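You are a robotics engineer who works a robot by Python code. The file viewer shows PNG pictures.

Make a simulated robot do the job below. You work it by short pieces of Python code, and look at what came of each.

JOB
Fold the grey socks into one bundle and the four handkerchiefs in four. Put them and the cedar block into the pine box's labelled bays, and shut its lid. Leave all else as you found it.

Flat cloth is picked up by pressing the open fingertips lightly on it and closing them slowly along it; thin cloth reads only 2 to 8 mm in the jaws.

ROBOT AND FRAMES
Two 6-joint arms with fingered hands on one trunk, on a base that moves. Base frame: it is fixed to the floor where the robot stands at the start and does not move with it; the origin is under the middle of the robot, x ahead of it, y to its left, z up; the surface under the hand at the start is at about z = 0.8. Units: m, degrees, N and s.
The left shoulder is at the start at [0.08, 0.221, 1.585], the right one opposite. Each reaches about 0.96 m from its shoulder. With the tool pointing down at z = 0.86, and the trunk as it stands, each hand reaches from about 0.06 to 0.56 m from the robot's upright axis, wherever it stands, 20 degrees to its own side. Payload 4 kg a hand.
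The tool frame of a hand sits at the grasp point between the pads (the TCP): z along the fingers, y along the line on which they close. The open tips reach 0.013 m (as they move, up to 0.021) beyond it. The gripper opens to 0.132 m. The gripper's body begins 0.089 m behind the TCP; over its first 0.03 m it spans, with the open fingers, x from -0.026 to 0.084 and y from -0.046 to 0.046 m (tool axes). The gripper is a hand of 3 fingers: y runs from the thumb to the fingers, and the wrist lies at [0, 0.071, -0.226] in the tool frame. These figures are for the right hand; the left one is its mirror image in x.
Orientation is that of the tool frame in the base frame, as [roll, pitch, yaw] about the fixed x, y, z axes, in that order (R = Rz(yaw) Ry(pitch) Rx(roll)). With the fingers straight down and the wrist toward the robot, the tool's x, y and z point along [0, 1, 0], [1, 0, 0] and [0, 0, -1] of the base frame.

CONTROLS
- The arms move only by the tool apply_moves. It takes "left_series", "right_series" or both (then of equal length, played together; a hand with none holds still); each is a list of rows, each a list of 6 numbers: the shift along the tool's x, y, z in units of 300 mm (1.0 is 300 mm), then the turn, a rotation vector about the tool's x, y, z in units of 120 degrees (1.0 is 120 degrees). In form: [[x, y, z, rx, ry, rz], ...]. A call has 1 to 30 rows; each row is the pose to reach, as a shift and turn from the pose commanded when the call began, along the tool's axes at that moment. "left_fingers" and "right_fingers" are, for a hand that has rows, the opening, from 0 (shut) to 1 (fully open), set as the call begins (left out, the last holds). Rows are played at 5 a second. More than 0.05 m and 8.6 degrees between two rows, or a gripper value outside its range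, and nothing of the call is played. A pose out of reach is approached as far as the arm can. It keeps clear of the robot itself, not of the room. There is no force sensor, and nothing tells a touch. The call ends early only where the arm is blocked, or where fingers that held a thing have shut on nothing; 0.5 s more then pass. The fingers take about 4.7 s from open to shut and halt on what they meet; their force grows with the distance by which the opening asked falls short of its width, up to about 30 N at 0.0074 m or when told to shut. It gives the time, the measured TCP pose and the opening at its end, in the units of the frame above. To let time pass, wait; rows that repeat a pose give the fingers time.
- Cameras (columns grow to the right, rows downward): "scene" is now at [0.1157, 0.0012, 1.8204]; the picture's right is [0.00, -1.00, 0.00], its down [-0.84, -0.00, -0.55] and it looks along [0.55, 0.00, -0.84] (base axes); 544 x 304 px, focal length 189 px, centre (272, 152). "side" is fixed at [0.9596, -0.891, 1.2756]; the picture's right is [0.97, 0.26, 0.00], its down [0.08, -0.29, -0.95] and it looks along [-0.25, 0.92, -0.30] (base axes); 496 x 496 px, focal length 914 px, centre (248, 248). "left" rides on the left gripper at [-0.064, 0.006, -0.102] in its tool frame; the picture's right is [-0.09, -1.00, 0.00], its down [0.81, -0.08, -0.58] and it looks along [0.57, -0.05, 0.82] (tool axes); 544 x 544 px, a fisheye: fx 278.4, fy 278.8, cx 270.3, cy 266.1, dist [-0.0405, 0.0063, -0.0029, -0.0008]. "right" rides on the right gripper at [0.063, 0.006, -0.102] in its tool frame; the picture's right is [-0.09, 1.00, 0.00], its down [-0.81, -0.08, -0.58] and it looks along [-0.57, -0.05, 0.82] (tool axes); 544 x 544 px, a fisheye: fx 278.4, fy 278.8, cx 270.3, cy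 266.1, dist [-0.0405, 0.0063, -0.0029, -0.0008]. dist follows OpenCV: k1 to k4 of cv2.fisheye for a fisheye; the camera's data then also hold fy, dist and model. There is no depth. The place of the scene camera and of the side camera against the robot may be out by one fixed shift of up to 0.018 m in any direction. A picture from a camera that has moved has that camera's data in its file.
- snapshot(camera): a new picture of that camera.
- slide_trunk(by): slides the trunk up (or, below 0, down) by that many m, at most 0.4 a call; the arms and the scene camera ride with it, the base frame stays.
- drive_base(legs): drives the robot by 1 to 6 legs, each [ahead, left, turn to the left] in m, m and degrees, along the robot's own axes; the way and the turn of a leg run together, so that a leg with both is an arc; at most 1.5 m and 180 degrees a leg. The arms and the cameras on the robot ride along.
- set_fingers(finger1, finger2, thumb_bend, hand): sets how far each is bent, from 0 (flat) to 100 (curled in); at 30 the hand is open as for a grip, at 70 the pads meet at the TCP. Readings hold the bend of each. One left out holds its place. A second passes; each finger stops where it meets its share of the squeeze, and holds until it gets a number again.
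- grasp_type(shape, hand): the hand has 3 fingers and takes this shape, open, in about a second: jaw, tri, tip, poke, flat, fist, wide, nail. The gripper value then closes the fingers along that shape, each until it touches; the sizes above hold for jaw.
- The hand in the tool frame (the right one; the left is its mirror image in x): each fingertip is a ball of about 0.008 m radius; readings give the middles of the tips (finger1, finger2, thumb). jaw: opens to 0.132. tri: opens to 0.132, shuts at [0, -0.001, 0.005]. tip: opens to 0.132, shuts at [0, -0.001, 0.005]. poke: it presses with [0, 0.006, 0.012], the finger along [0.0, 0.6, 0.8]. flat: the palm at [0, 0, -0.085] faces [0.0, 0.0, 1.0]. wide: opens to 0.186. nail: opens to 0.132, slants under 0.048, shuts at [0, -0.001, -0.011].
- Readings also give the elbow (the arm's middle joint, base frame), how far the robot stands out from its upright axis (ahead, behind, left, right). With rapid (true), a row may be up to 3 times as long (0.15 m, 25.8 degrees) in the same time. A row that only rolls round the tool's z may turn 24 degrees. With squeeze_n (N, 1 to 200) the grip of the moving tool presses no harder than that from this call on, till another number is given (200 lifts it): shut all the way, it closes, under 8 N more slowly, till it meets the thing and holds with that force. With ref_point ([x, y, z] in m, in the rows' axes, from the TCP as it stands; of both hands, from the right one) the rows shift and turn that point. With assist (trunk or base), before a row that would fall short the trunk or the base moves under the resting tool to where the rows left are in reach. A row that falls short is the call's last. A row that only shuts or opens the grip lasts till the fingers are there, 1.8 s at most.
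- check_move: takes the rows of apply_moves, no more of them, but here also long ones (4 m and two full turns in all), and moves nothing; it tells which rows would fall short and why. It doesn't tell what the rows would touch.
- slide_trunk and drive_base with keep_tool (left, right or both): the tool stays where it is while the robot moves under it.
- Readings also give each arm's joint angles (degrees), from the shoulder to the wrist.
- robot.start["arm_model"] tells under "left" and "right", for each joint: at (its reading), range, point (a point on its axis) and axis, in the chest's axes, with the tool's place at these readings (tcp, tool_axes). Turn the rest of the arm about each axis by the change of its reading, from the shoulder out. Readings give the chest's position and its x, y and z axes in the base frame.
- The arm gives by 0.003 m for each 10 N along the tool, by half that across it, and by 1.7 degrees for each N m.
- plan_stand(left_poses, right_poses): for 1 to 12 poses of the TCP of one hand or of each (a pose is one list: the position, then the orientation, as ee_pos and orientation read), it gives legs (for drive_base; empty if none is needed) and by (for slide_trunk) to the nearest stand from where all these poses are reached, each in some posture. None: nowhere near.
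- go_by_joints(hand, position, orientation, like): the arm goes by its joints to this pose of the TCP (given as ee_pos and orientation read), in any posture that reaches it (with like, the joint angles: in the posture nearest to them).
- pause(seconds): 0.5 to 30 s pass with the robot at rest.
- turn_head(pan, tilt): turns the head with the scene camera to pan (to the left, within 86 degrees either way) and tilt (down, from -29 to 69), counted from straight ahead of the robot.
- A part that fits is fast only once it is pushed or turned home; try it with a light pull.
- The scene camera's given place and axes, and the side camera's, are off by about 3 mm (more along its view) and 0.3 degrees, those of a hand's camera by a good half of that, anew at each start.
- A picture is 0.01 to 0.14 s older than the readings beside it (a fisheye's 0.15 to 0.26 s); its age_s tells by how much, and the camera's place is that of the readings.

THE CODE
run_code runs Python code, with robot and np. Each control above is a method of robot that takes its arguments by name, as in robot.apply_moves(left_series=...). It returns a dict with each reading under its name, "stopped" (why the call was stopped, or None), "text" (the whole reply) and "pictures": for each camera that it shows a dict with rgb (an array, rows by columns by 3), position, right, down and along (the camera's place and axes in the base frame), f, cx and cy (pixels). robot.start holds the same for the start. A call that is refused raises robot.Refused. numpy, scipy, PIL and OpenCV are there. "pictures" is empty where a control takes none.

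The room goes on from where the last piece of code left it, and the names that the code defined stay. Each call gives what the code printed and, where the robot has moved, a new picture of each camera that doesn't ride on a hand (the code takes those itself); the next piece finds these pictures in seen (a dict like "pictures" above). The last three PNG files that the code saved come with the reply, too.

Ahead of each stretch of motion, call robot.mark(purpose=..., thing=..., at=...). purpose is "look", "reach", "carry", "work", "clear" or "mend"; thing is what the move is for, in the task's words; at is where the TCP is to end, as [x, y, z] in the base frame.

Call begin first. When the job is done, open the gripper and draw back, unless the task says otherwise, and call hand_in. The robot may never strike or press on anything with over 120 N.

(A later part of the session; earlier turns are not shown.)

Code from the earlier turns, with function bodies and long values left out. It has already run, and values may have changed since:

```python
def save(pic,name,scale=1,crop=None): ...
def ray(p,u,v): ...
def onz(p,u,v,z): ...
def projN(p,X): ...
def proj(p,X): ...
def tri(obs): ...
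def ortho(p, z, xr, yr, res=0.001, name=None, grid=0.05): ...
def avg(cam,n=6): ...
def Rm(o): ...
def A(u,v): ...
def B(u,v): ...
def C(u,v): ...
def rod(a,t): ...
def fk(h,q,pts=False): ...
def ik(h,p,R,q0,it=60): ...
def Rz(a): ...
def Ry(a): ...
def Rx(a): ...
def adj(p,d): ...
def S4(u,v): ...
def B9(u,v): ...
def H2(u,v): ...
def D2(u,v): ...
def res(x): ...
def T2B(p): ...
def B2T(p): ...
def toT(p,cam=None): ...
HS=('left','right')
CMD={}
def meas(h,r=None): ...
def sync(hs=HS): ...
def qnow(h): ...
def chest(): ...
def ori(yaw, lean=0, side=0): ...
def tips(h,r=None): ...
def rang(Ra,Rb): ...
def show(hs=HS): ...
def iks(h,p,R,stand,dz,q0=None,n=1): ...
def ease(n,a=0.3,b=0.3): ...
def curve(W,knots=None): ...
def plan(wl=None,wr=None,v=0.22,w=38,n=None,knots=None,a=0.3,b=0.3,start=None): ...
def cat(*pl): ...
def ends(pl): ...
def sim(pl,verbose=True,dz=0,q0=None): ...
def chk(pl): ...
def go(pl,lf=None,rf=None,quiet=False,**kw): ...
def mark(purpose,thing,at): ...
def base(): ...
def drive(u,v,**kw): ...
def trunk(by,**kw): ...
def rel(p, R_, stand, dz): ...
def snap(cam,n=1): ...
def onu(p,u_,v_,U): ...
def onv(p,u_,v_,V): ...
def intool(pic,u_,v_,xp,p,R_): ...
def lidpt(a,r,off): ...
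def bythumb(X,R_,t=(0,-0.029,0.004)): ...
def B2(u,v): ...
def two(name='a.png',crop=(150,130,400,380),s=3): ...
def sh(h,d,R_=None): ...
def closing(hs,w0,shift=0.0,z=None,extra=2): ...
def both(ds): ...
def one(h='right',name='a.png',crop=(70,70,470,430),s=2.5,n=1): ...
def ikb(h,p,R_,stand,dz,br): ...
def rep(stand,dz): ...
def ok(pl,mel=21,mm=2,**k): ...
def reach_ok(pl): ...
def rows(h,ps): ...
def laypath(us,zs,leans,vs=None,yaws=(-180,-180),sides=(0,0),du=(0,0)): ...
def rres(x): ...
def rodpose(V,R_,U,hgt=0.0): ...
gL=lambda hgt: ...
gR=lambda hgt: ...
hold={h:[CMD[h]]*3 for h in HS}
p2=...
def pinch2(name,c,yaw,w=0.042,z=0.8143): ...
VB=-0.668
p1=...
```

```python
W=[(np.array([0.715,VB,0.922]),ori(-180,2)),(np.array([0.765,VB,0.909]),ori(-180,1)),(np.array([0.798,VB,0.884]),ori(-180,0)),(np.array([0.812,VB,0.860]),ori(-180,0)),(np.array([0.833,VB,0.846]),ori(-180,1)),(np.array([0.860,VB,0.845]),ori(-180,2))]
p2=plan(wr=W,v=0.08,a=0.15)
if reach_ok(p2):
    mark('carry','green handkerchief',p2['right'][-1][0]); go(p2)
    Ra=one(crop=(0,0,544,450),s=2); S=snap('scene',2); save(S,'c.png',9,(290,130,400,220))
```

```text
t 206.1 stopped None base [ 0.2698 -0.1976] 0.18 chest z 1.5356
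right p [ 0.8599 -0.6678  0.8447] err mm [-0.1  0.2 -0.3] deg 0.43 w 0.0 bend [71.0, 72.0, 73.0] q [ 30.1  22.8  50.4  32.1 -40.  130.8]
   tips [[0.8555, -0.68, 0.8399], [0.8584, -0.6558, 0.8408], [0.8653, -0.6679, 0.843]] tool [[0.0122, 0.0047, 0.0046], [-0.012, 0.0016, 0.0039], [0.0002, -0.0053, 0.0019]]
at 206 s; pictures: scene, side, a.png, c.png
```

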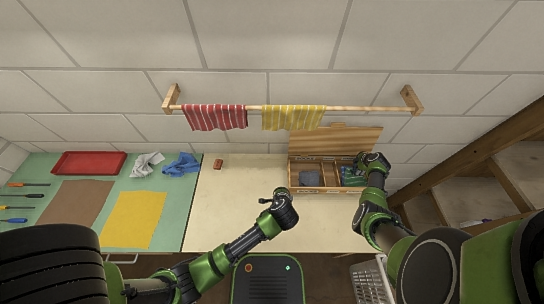

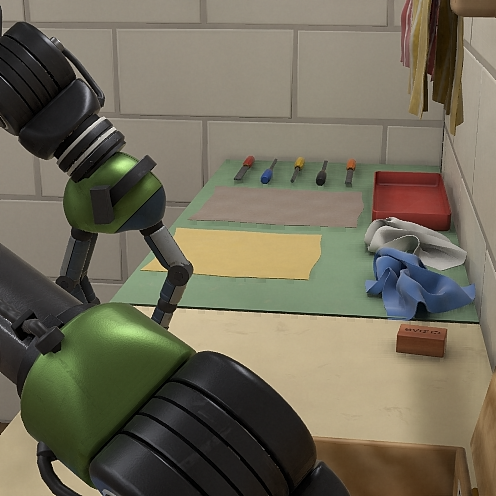

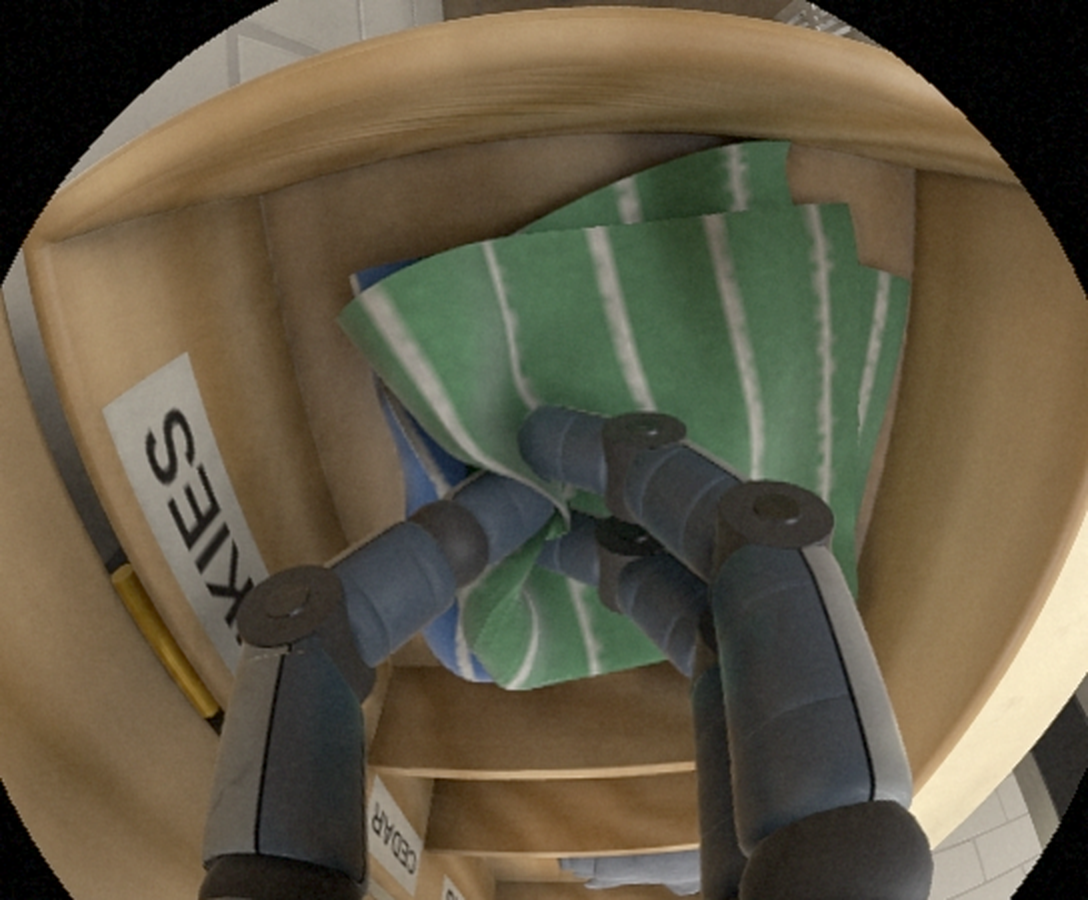

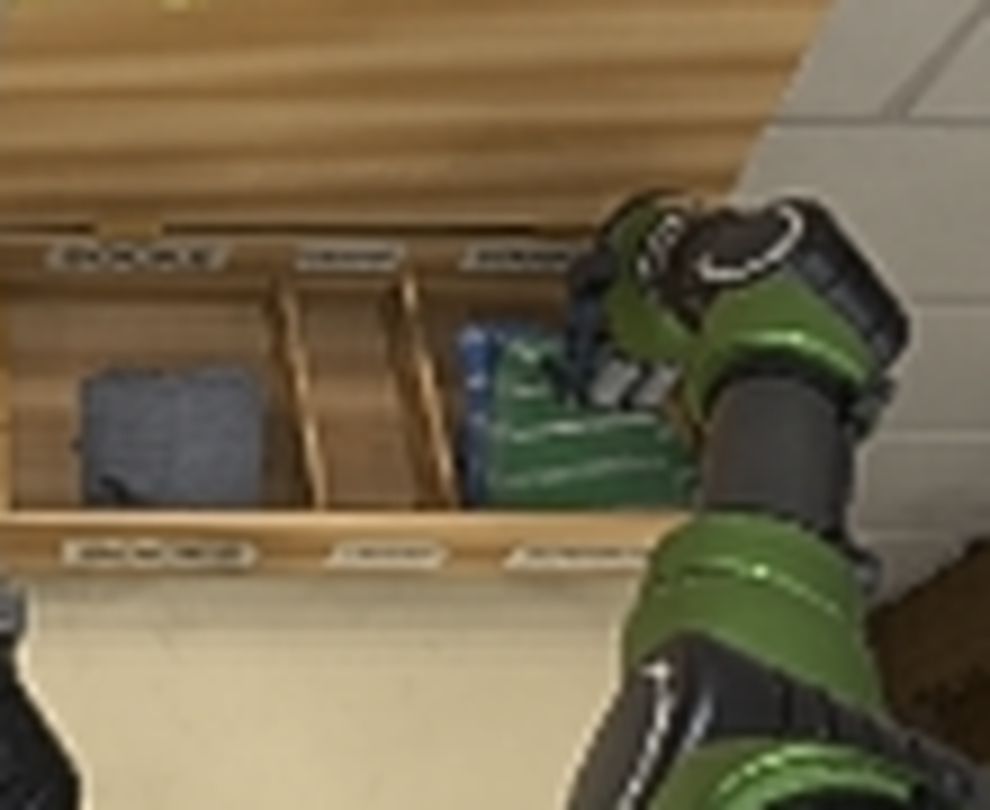

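```python
Ra=snap('right',3)
for nm,q,z in (('A',(790,142),0.811),('top',(848,204),0.817),('C',(908,280),0.813),('ridge corner',(338,320),0.84),('blue back',(350,274),0.82)): print(nm,onz(Ra,*H2(*q),z).round(3))
ortho(Ra,0.815,(0.72,0.95),(-0.78,-0.52),0.00025,'b.png');
```

```text
A [ 0.794 -0.747  0.811]
top [ 0.781 -0.732  0.817]
C [ 0.758 -0.714  0.813]
ridge corner [ 0.898 -0.712  0.84 ]
blue back [ 0.902 -0.719  0.82 ]
at 206 s; pictures: b.png
```

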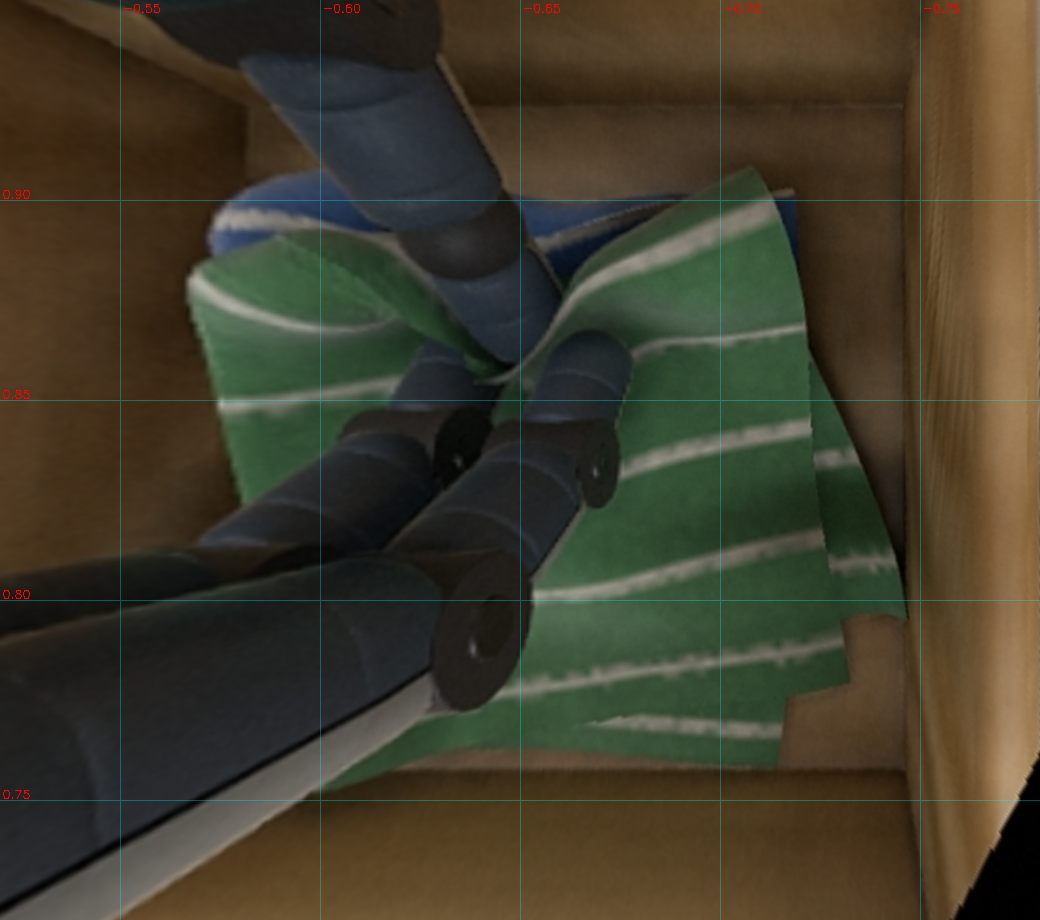

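```python
mark('mend','green handkerchief',CMD['right'][0])
p1=plan(wr=[(np.array([0.842,-0.665,0.90]),ori(-178,3)),(np.array([0.825,-0.635,0.968]),ori(-150,8)),(np.array([0.825,-0.55,0.978]),ori(-105,11)),(np.array([0.828,-0.515,0.965]),ori(-90,8))],v=0.13,w=42)
ok(p1)
for p,R_ in p1['right'][::4]: print((p+R_@[0,0.071,-0.226]).round(3),(p+R_@[0.084,0,-0.105]).round(3))
if reach_ok(p1):
    mark('mend','green handkerchief',p1['right'][-1][0]); go(p1)
    Ra=one(crop=(0,0,544,450),s=2); S=snap('scene',2); save(S,'c.png',9,(280,130,390,220)); D=snap('side',2); save(D,'b.png',4,(240,300,496,496))
```

```text
sim right n 19 margin 12 (18, array([  20.,   15.,   82.,   41., -103.,   74.])) max joint step 8 err 0.0000 end [  20.   15.   82.   41. -103.   74.]
[ 0.779 -0.668  1.074] [ 0.854 -0.752  0.956]
[ 0.745 -0.668  1.151] [ 0.837 -0.741  1.038]
[ 0.735 -0.667  1.186] [ 0.86  -0.69   1.083]
[ 0.752 -0.635  1.194] [ 0.88  -0.608  1.095]
[ 0.788 -0.595  1.192] [ 0.894 -0.529  1.086]
t 210.6 stopped None base [ 0.2698 -0.1976] 0.18 chest z 1.5356
right p [ 0.8275 -0.5151  0.965 ] err mm [-0.5 -0.1 -0. ] deg 0.24 w 0.0 bend [72.0, 72.0, 73.0] q [  20.6   14.4   83.3   41.2 -102.8   74.2]
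   tips [[0.8395, -0.5182, 0.9627], [0.8159, -0.519, 0.9601], [0.8275, -0.511, 0.9628]] tool [[0.0116, 0.0031, 0.004], [-0.0122, 0.0039, 0.0032], [-0.0003, -0.0041, 0.0022]]
at 211 s; pictures: scene, side, a.png, c.png, b.png
```

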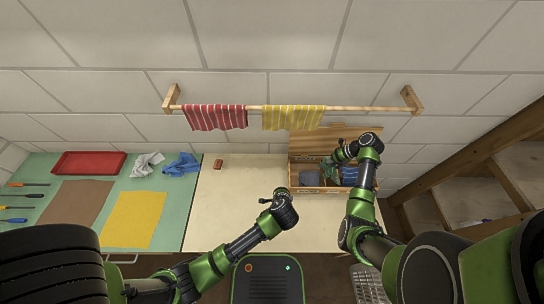

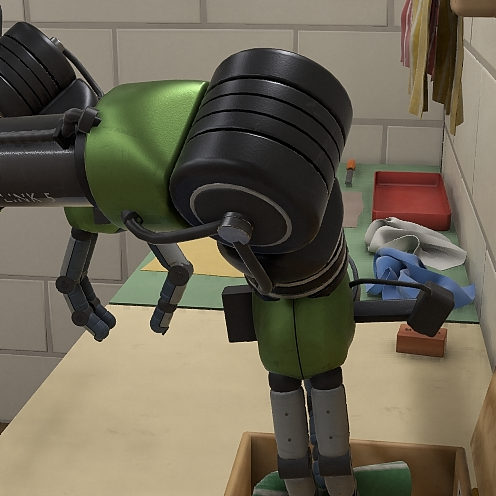

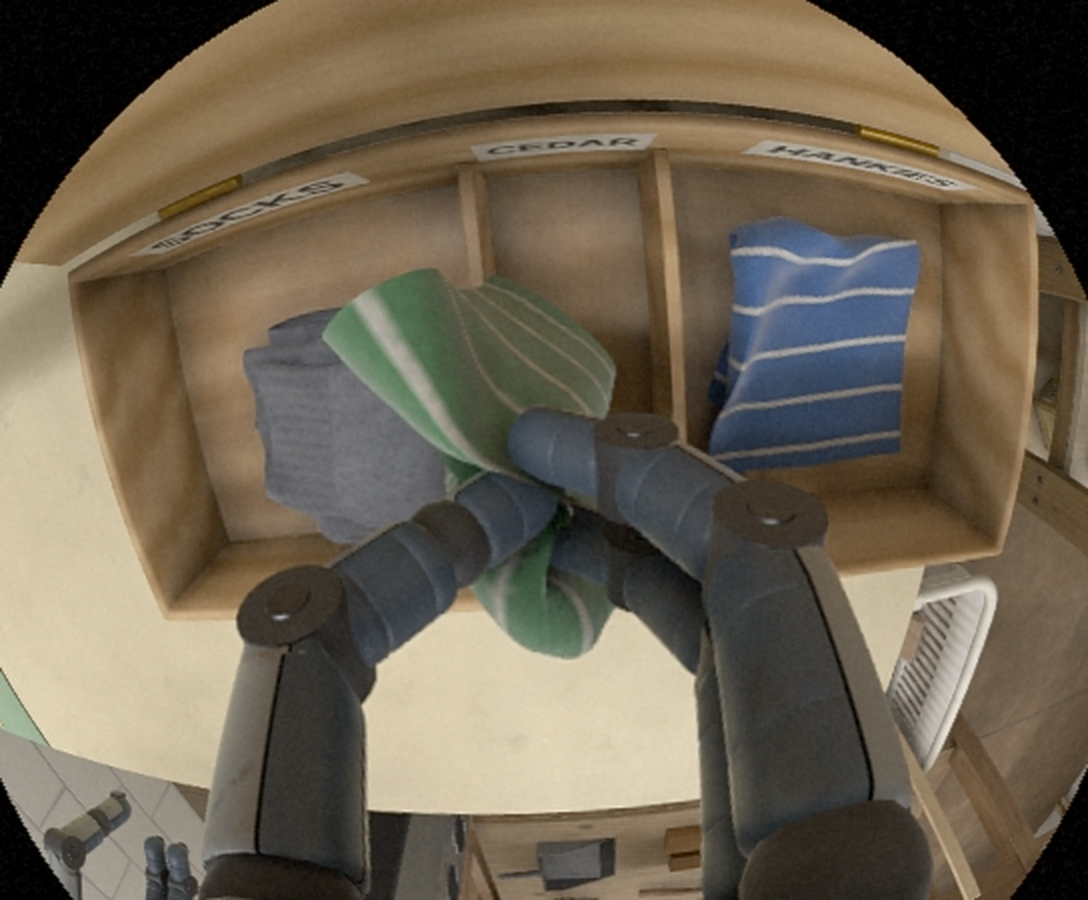

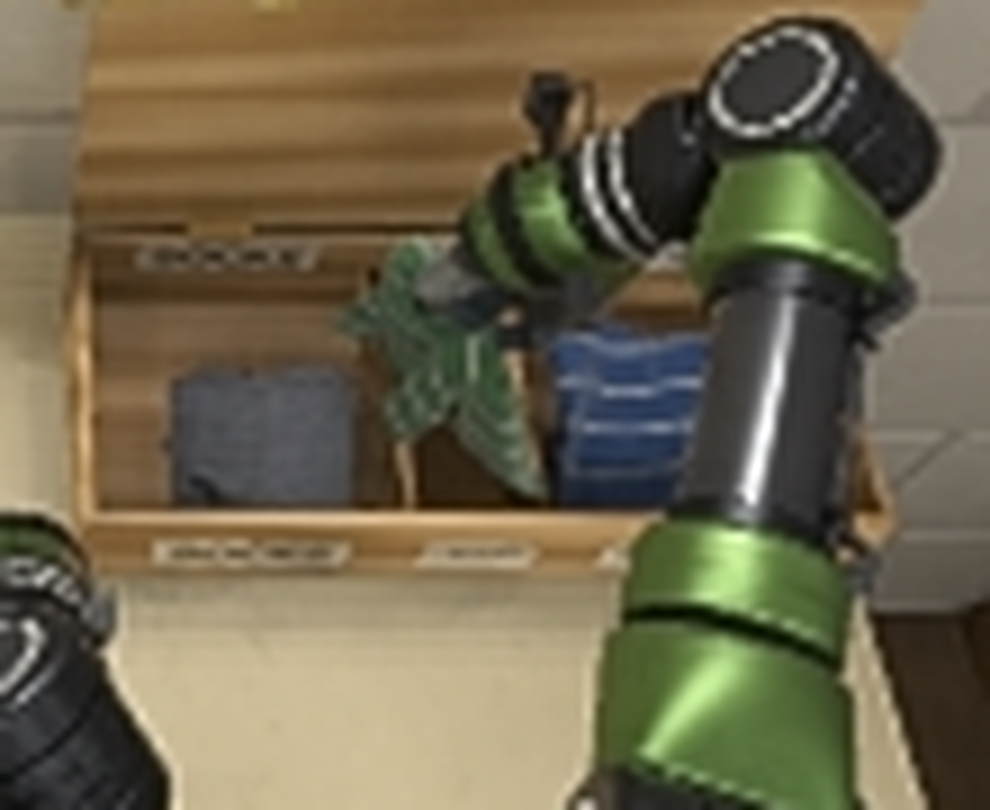

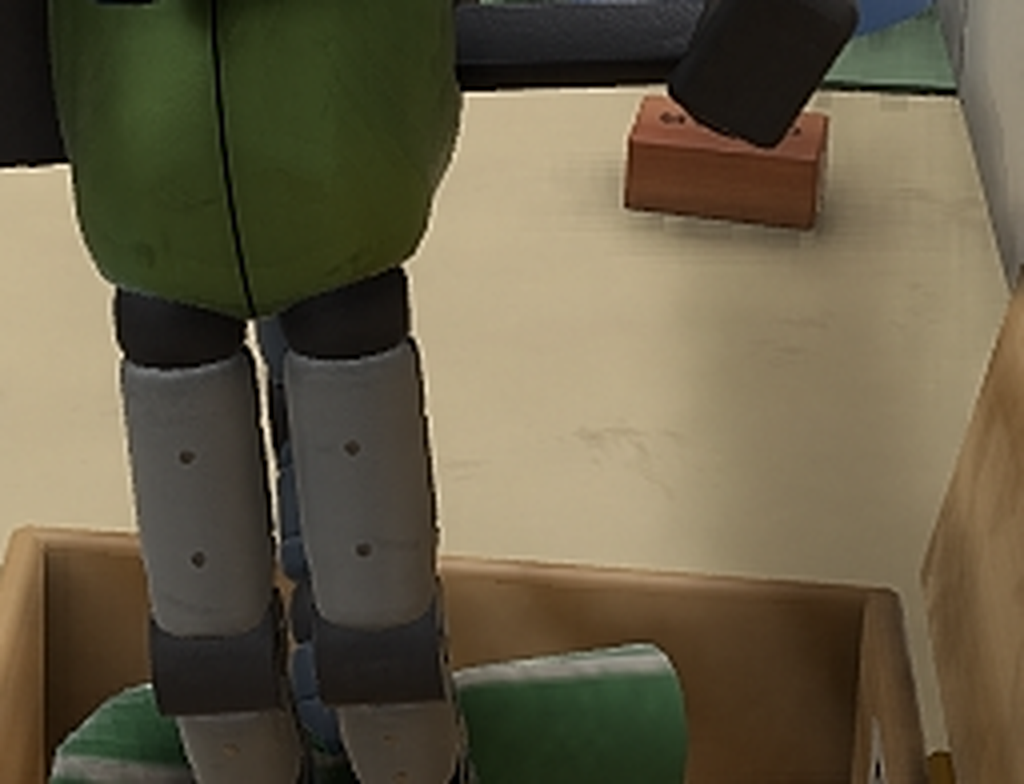

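```python
mark('mend','green handkerchief',CMD['right'][0])
trunk(-0.04,keep_tool='right')
UB=0.83
W=[(np.array([UB,-0.495,0.945]),ori(-90,6)),(np.array([UB,-0.505,0.922]),ori(-90,4)),(np.array([UB,-0.56,0.898]),ori(-90,3)),(np.array([UB,-0.61,0.878]),ori(-90,2,-2)),(np.array([UB,-0.645,0.862]),ori(-90,2,-3)),(np.array([UB,-0.686,0.848]),ori(-90,2,-4))]
p2=plan(wr=W,v=0.08,a=0.2)
ok(p2)
if reach_ok(p2):
    mark('mend','green handkerchief',p2['right'][-1][0]); go(p2)
    Ra=one(crop=(0,0,544,450),s=2,n=2); ortho(Ra,0.82,(0.72,0.95),(-0.78,-0.52),0.00025,'b.png'); S=snap('scene',2); save(S,'c.png',9,(290,130,400,220))
```

```text
t 212.6 stopped None base [ 0.2698 -0.1976] 0.18 chest z 1.4961
left p [ 0.6301 -0.2507  0.9201] err mm [0. 0. 0.] deg 0.00 w 0.0365 bend [59.0, 59.0, 59.0] q [ -55.5   -7.7  107.3  -37.5  -73.8 -122.2]
   tips [[0.6047, -0.2392, 0.9139], [0.6044, -0.2627, 0.9139], [0.6571, -0.2508, 0.9188]] tool [[-0.0115, 0.0258, 0.0039], [0.012, 0.0261, 0.0039], [0.0001, -0.0268, 0.0037]]
right p [ 0.8278 -0.5151  0.9656] err mm [0. 0. 0.] deg 0.00 w 0.0 bend [72.0, 72.0, 73.0] q [  20.6   14.9   89.2   42.4 -107.6   78.7]
   tips [[0.8398, -0.5182, 0.9633], [0.8162, -0.5189, 0.9607], [0.8278, -0.5109, 0.9634]] tool [[0.0116, 0.0031, 0.004], [-0.0122, 0.0039, 0.0032], [-0.0003, -0.0041, 0.0022]]
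sim right n 21 margin 8 (0, array([  20.,   15.,   88.,   42., -107.,   79.])) max joint step 4 err 0.0001 end [ 34.  38.  33.  30. -92.  51.]
t 217.4 stopped None base [ 0.2698 -0.1976] 0.18 chest z 1.4961
right p [ 0.8308 -0.6866  0.8476] err mm [ 0.8 -0.6 -0.4] deg 0.23 w 0.0 bend [72.0, 72.0, 73.0] q [ 34.3  37.2  34.8  30.1 -92.6  50.8]
   tips [[0.8431, -0.6901, 0.8432], [0.8187, -0.6907, 0.8443], [0.8306, -0.6826, 0.8451]] tool [[0.0121, 0.0032, 0.005], [-0.0122, 0.0039, 0.0032], [-0.0003, -0.0041, 0.0022]]
at 217 s; pictures: scene, side, a.png, b.png, c.png
```

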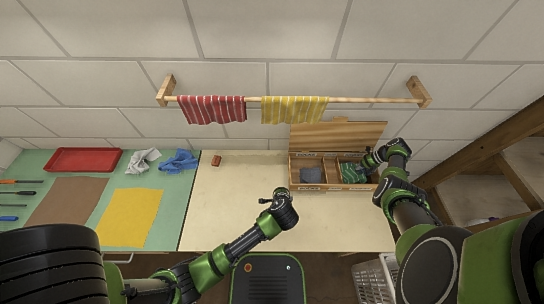

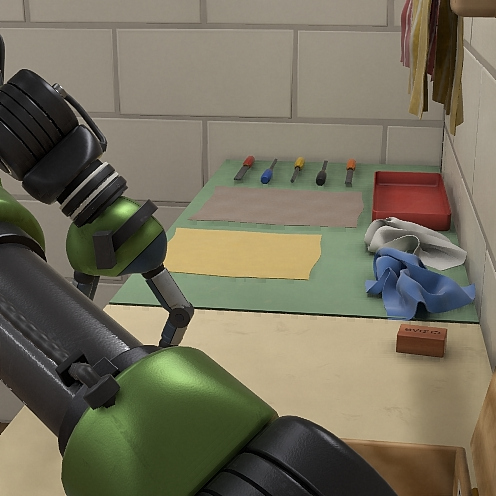

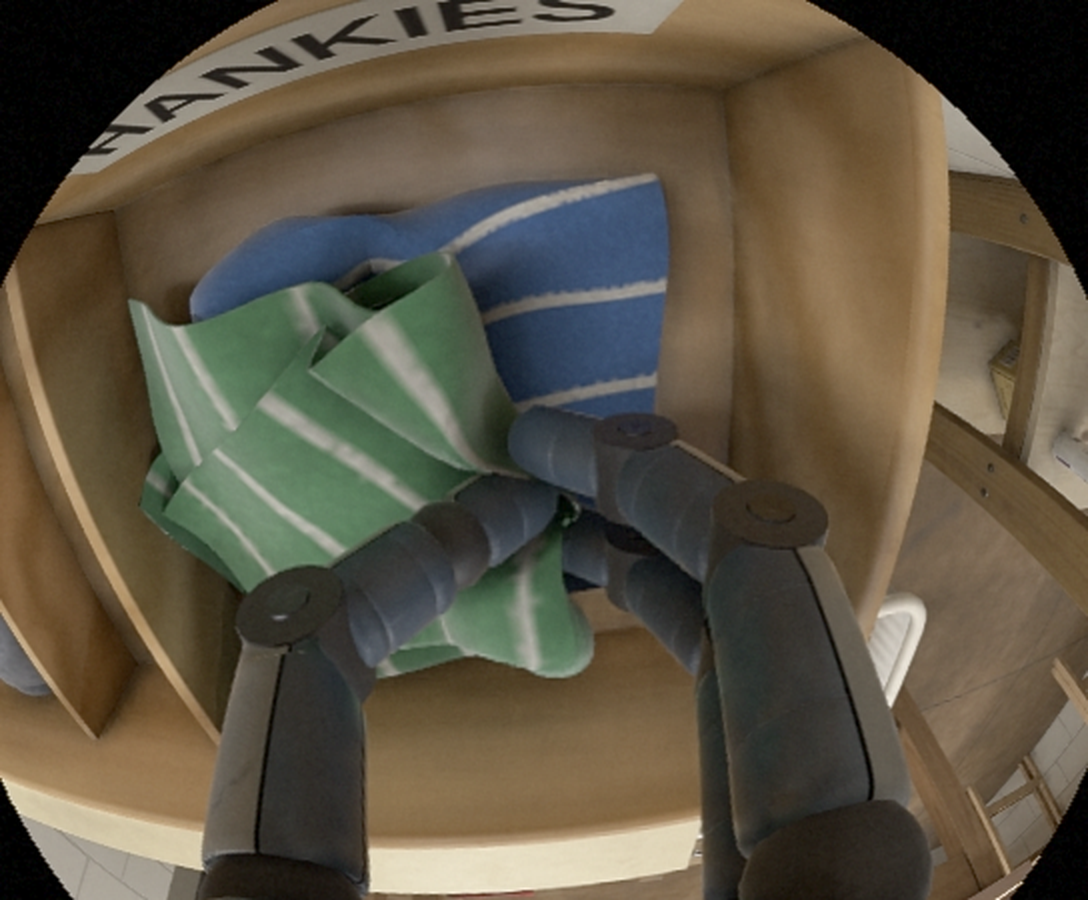

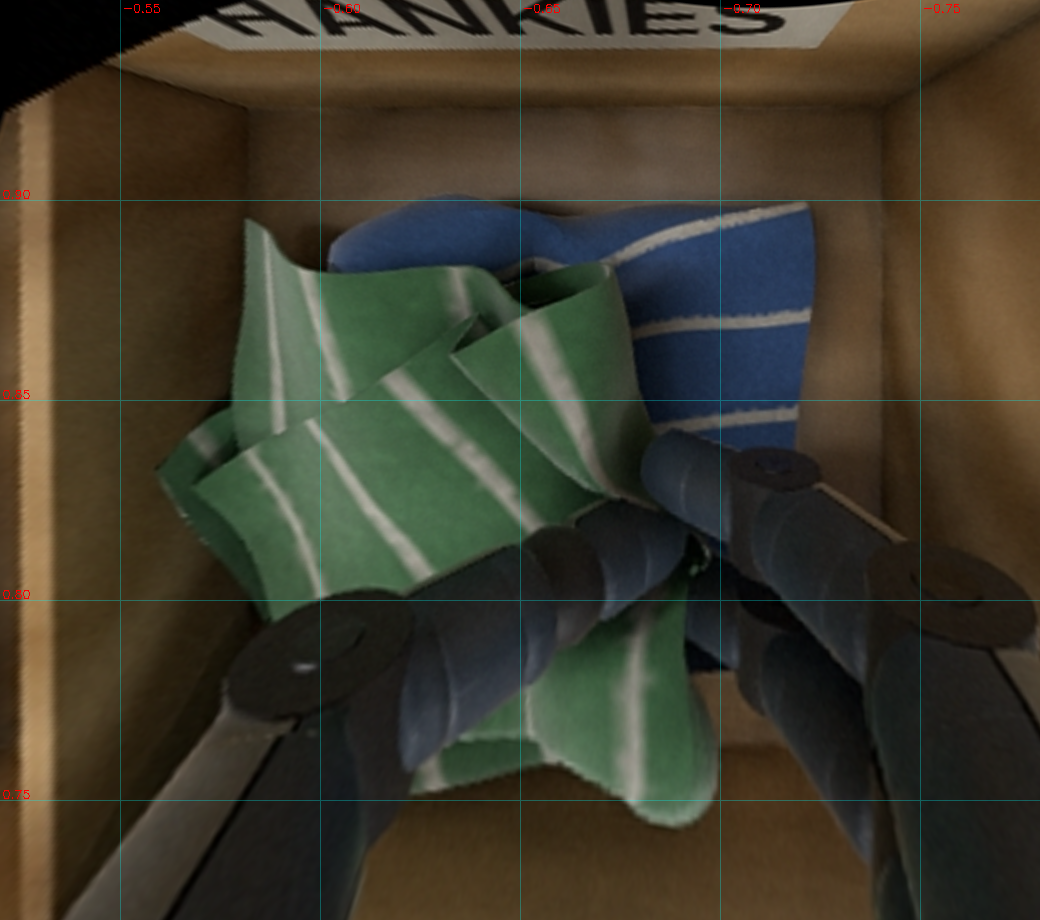

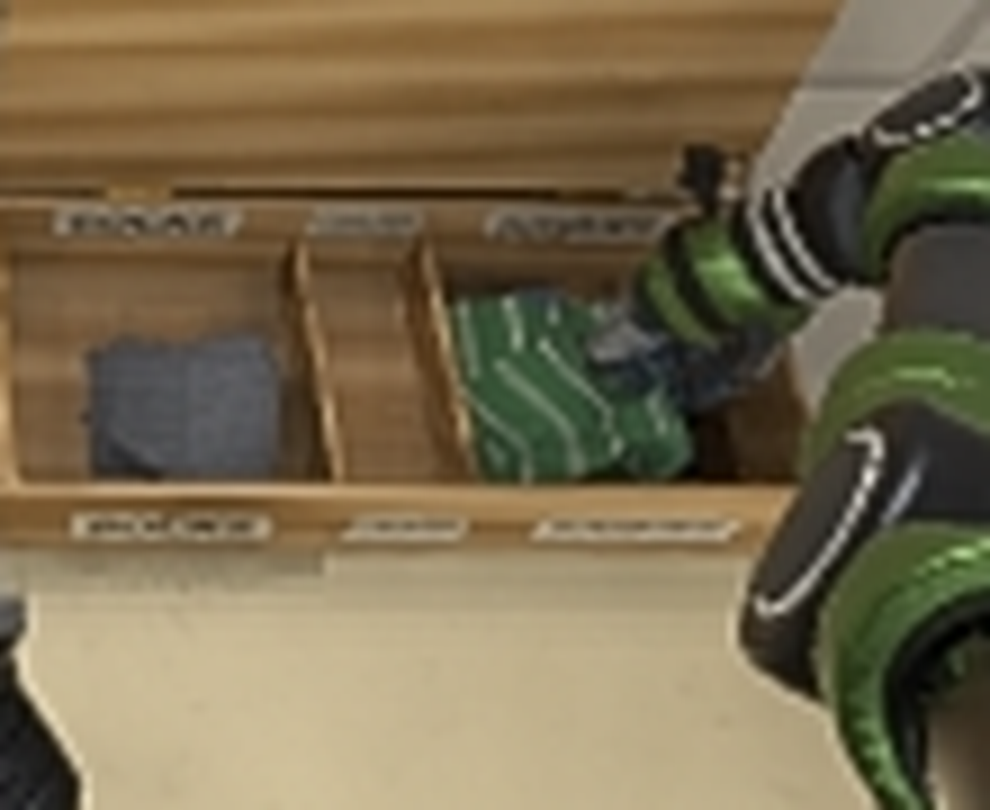

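```python
import inspect
show()
```

```text
t 217.4 stopped None base [ 0.2698 -0.1976] 0.18 chest z 1.4961
left p [ 0.6301 -0.2506  0.9198] err mm [ 0.   0.1 -0.3] deg 0.00 w 0.0365 bend [59.0, 59.0, 59.0] q [ -55.5   -7.8  107.3  -37.5  -73.8 -122.2]
   tips [[0.6047, -0.2391, 0.9136], [0.6044, -0.2626, 0.9136], [0.6571, -0.2507, 0.9185]] tool [[-0.0115, 0.0258, 0.0039], [0.012, 0.0261, 0.0039], [0.0001, -0.0268, 0.0037]]
right p [ 0.8308 -0.6866  0.8476] err mm [ 0.8 -0.6 -0.4] deg 0.23 w 0.0 bend [72.0, 72.0, 73.0] q [ 34.3  37.2  34.8  30.1 -92.6  50.8]
   tips [[0.8431, -0.6901, 0.8432], [0.8187, -0.6907, 0.8443], [0.8306, -0.6826, 0.8451]] tool [[0.0121, 0.0032, 0.005], [-0.0122, 0.0039, 0.0032], [-0.0003, -0.0041, 0.0022]]
at 217 s; pictures: none, as the robot has not moved
```

```python
a=one('right','a.png',(70,70,470,430),2.5,n=2)
d=snap('side',3); save(d,'b.png',2)
s=snap('scene',3); save(s,'c.png',2.5)
print(s['position'],s['along'])
```

```text
[ 0.38146647 -0.2077053   1.7187371 ] [ 0.54566577 -0.00532468 -0.83794571]
at 217 s; pictures: a.png, b.png, c.png
```

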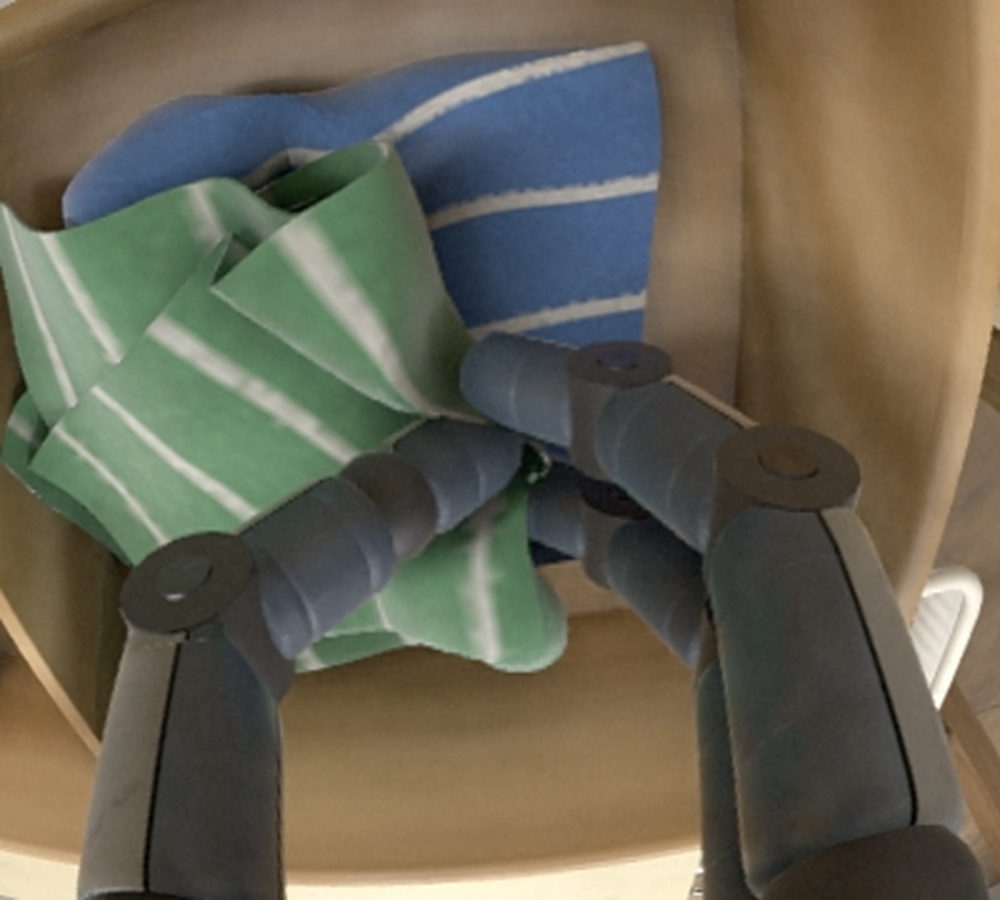

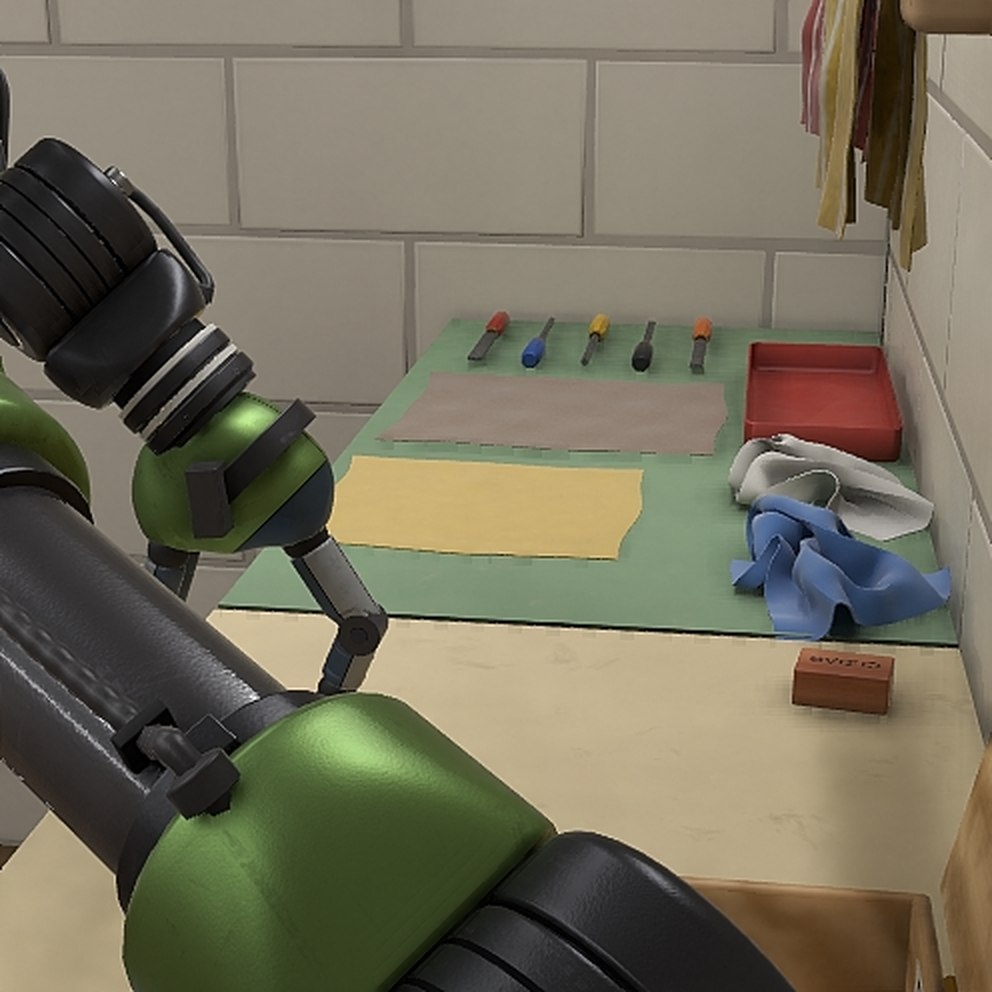

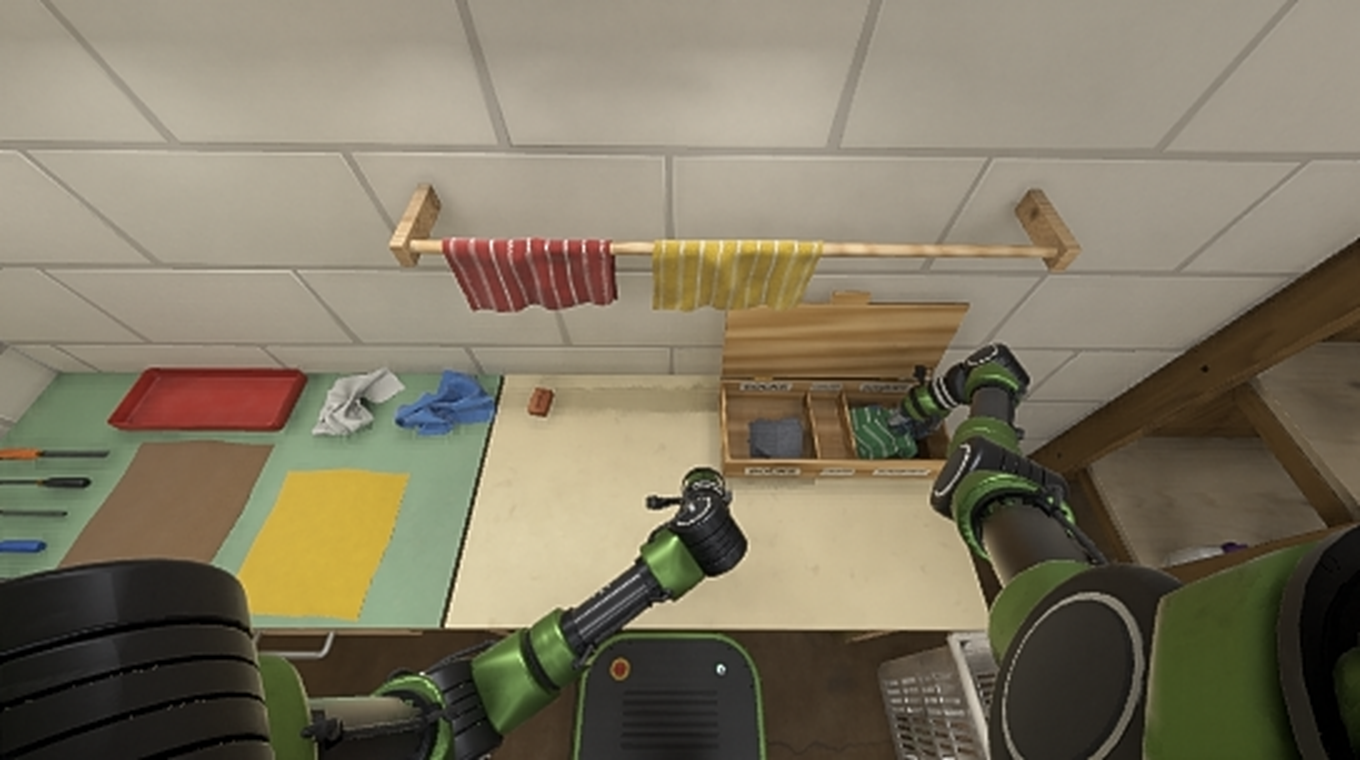

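```python
W=[(np.array([0.826,-0.668,0.91]),ori(-90,4,-2)),(np.array([0.80,-0.655,1.0]),ori(-110,8)),(np.array([0.72,-0.655,1.015]),ori(-150,4)),(np.array([0.655,-0.66,0.955]),ori(-180,0))]
pl=plan(wr=W,v=0.16)
print(len(pl['right']),ok(pl),reach_ok(pl))
if reach_ok(pl):
    mark('mend','green handkerchief',W[-1][0]); go(pl,rf=0,squeeze_n=4)
    a=one('right','a.png',(70,70,470,430),2.5,n=2)
    b=one('left','b.png',(0,0,544,544),2,n=2)
```

```text
sim right n 23 margin 4 (5, array([  35.,   25.,   73.,   40., -111.,   69.])) max joint step 9 err 0.0001 end [ 45.  -6. 113.  28. -78. 136.]
23 True True
t 222.4 stopped None base [ 0.2698 -0.1976] 0.18 chest z 1.4961
right p [ 0.6559 -0.661   0.9547] err mm [ 0.9 -1.  -0.3] deg 0.16 w 0.0 bend [71.0, 71.0, 71.0] q [ 45.9  -6.3 112.9  28.3 -77.7 135.1]
   tips [[0.6505, -0.6731, 0.9505], [0.6503, -0.6494, 0.9501], [0.6621, -0.6611, 0.9518]] tool [[0.012, 0.0054, 0.0042], [-0.0117, 0.0056, 0.0046], [0.0001, -0.0062, 0.0029]]
at 223 s; pictures: scene, side, a.png, b.png
```

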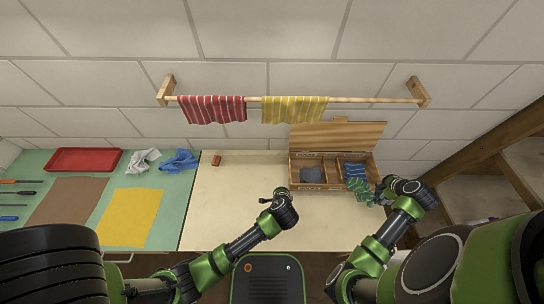

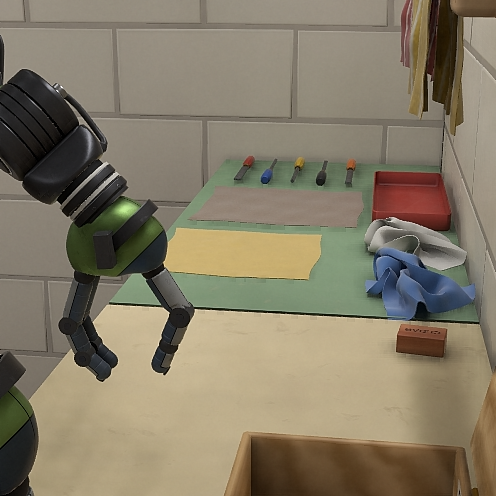

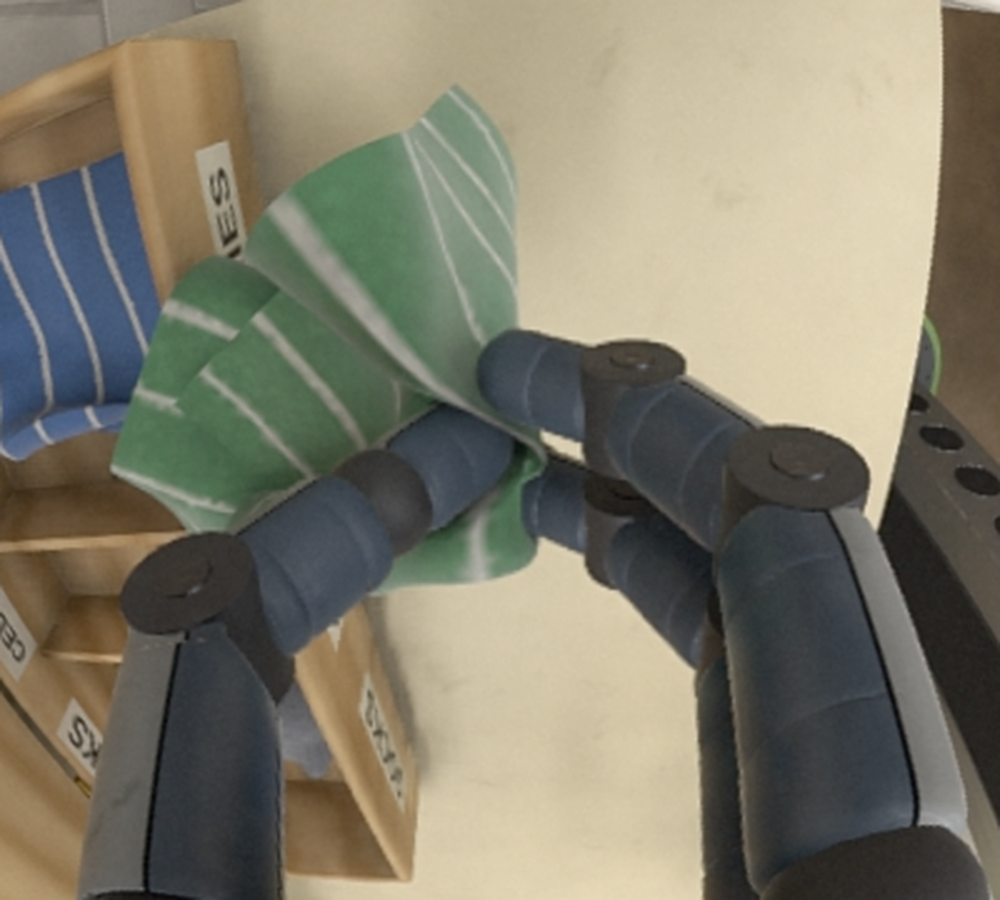

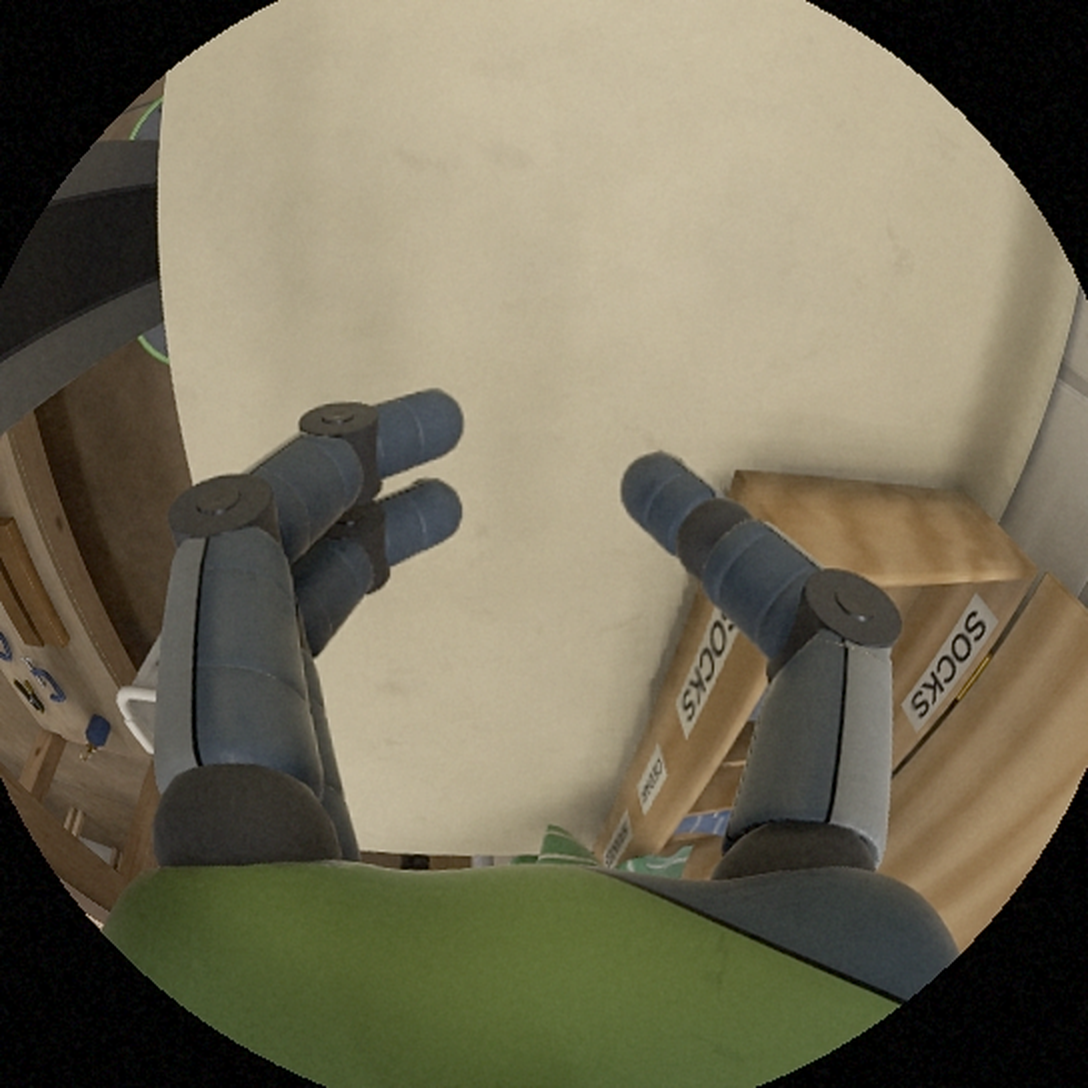

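```python
s=snap('scene',6); save(s,'c.png',9,(325,150,425,230))
a=one('right','a.png',(20,20,400,400),2.5,n=2)
print(H2)
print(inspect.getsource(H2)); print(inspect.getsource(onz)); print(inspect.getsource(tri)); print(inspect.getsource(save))
```

```text
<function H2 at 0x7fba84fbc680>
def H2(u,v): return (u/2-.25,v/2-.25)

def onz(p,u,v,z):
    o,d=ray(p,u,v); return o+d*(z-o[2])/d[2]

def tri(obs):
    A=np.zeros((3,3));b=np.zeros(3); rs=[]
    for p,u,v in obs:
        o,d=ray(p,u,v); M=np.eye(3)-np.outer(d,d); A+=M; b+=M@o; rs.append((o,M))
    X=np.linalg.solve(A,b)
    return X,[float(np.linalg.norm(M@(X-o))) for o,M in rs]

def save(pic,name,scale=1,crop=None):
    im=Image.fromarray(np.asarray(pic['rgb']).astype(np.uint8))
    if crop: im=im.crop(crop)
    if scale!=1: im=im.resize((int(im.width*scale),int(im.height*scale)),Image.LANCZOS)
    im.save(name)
at 223 s; pictures: c.png, a.png
```

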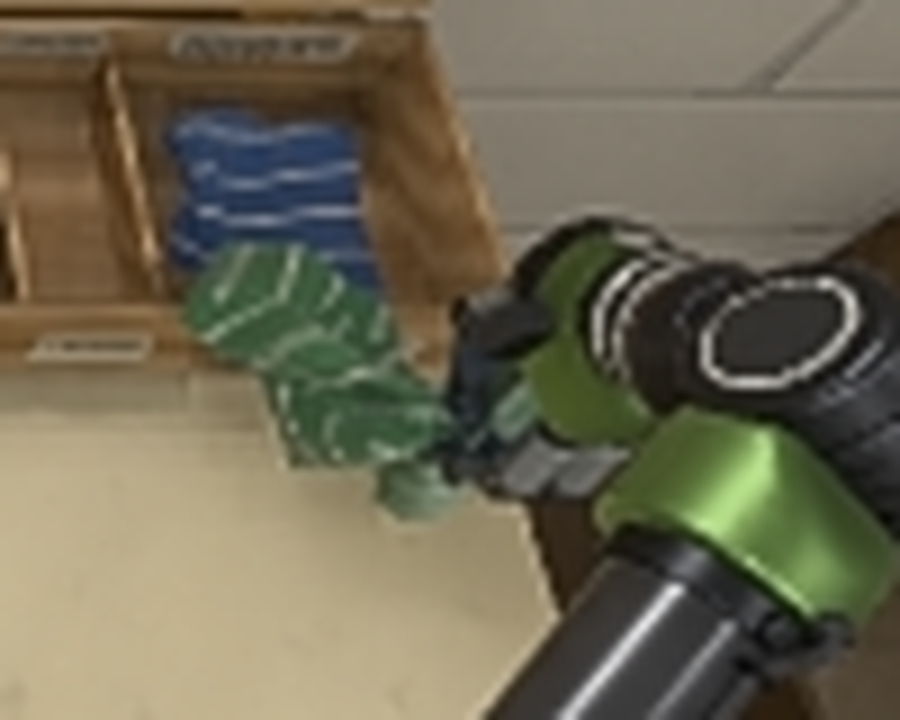

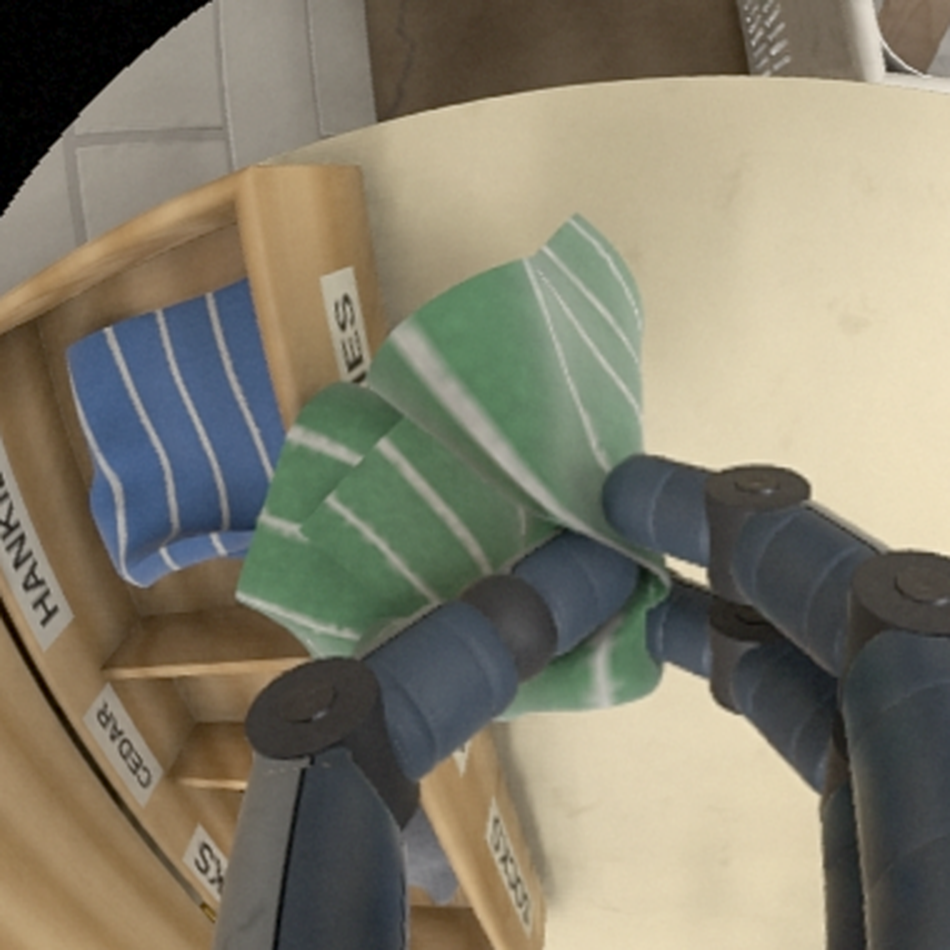

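```python
W=[(np.array([0.642,-0.655,0.922]),ori(-180,0)),(np.array([0.662,-0.653,0.892]),ori(-180,3)),(np.array([0.70,-0.65,0.856]),ori(-180,10))]
pl=plan(wr=W,v=0.09)
print(len(pl['right']),ok(pl),reach_ok(pl))
if reach_ok(pl):
    mark('mend','green handkerchief',W[-1][0]); go(pl)
    a=one('right','a.png',(70,70,470,430),2.5,n=2)
    s=snap('scene',6); save(s,'c.png',9,(325,150,425,230))
```

```text
sim right n 10 margin 34 (0, array([ 46.,  -7., 113.,  28., -77., 135.])) max joint step 4 err 0.0001 end [ 43.  -7.  94.  40. -54. 122.]
10 True True
t 225.1 stopped None base [ 0.2698 -0.1976] 0.18 chest z 1.4961
right p [ 0.7007 -0.6509  0.8555] err mm [ 0.7 -0.9 -0.5] deg 0.29 w 0.0 bend [71.0, 71.0, 71.0] q [ 43.8  -6.7  94.2  40.7 -54.5 121.5]
   tips [[0.6962, -0.6629, 0.8504], [0.6959, -0.6392, 0.85], [0.7073, -0.651, 0.8537]] tool [[0.012, 0.0054, 0.0042], [-0.0117, 0.0056, 0.0046], [0.0001, -0.0062, 0.0029]]
at 225 s; pictures: scene, side, a.png, c.png
```

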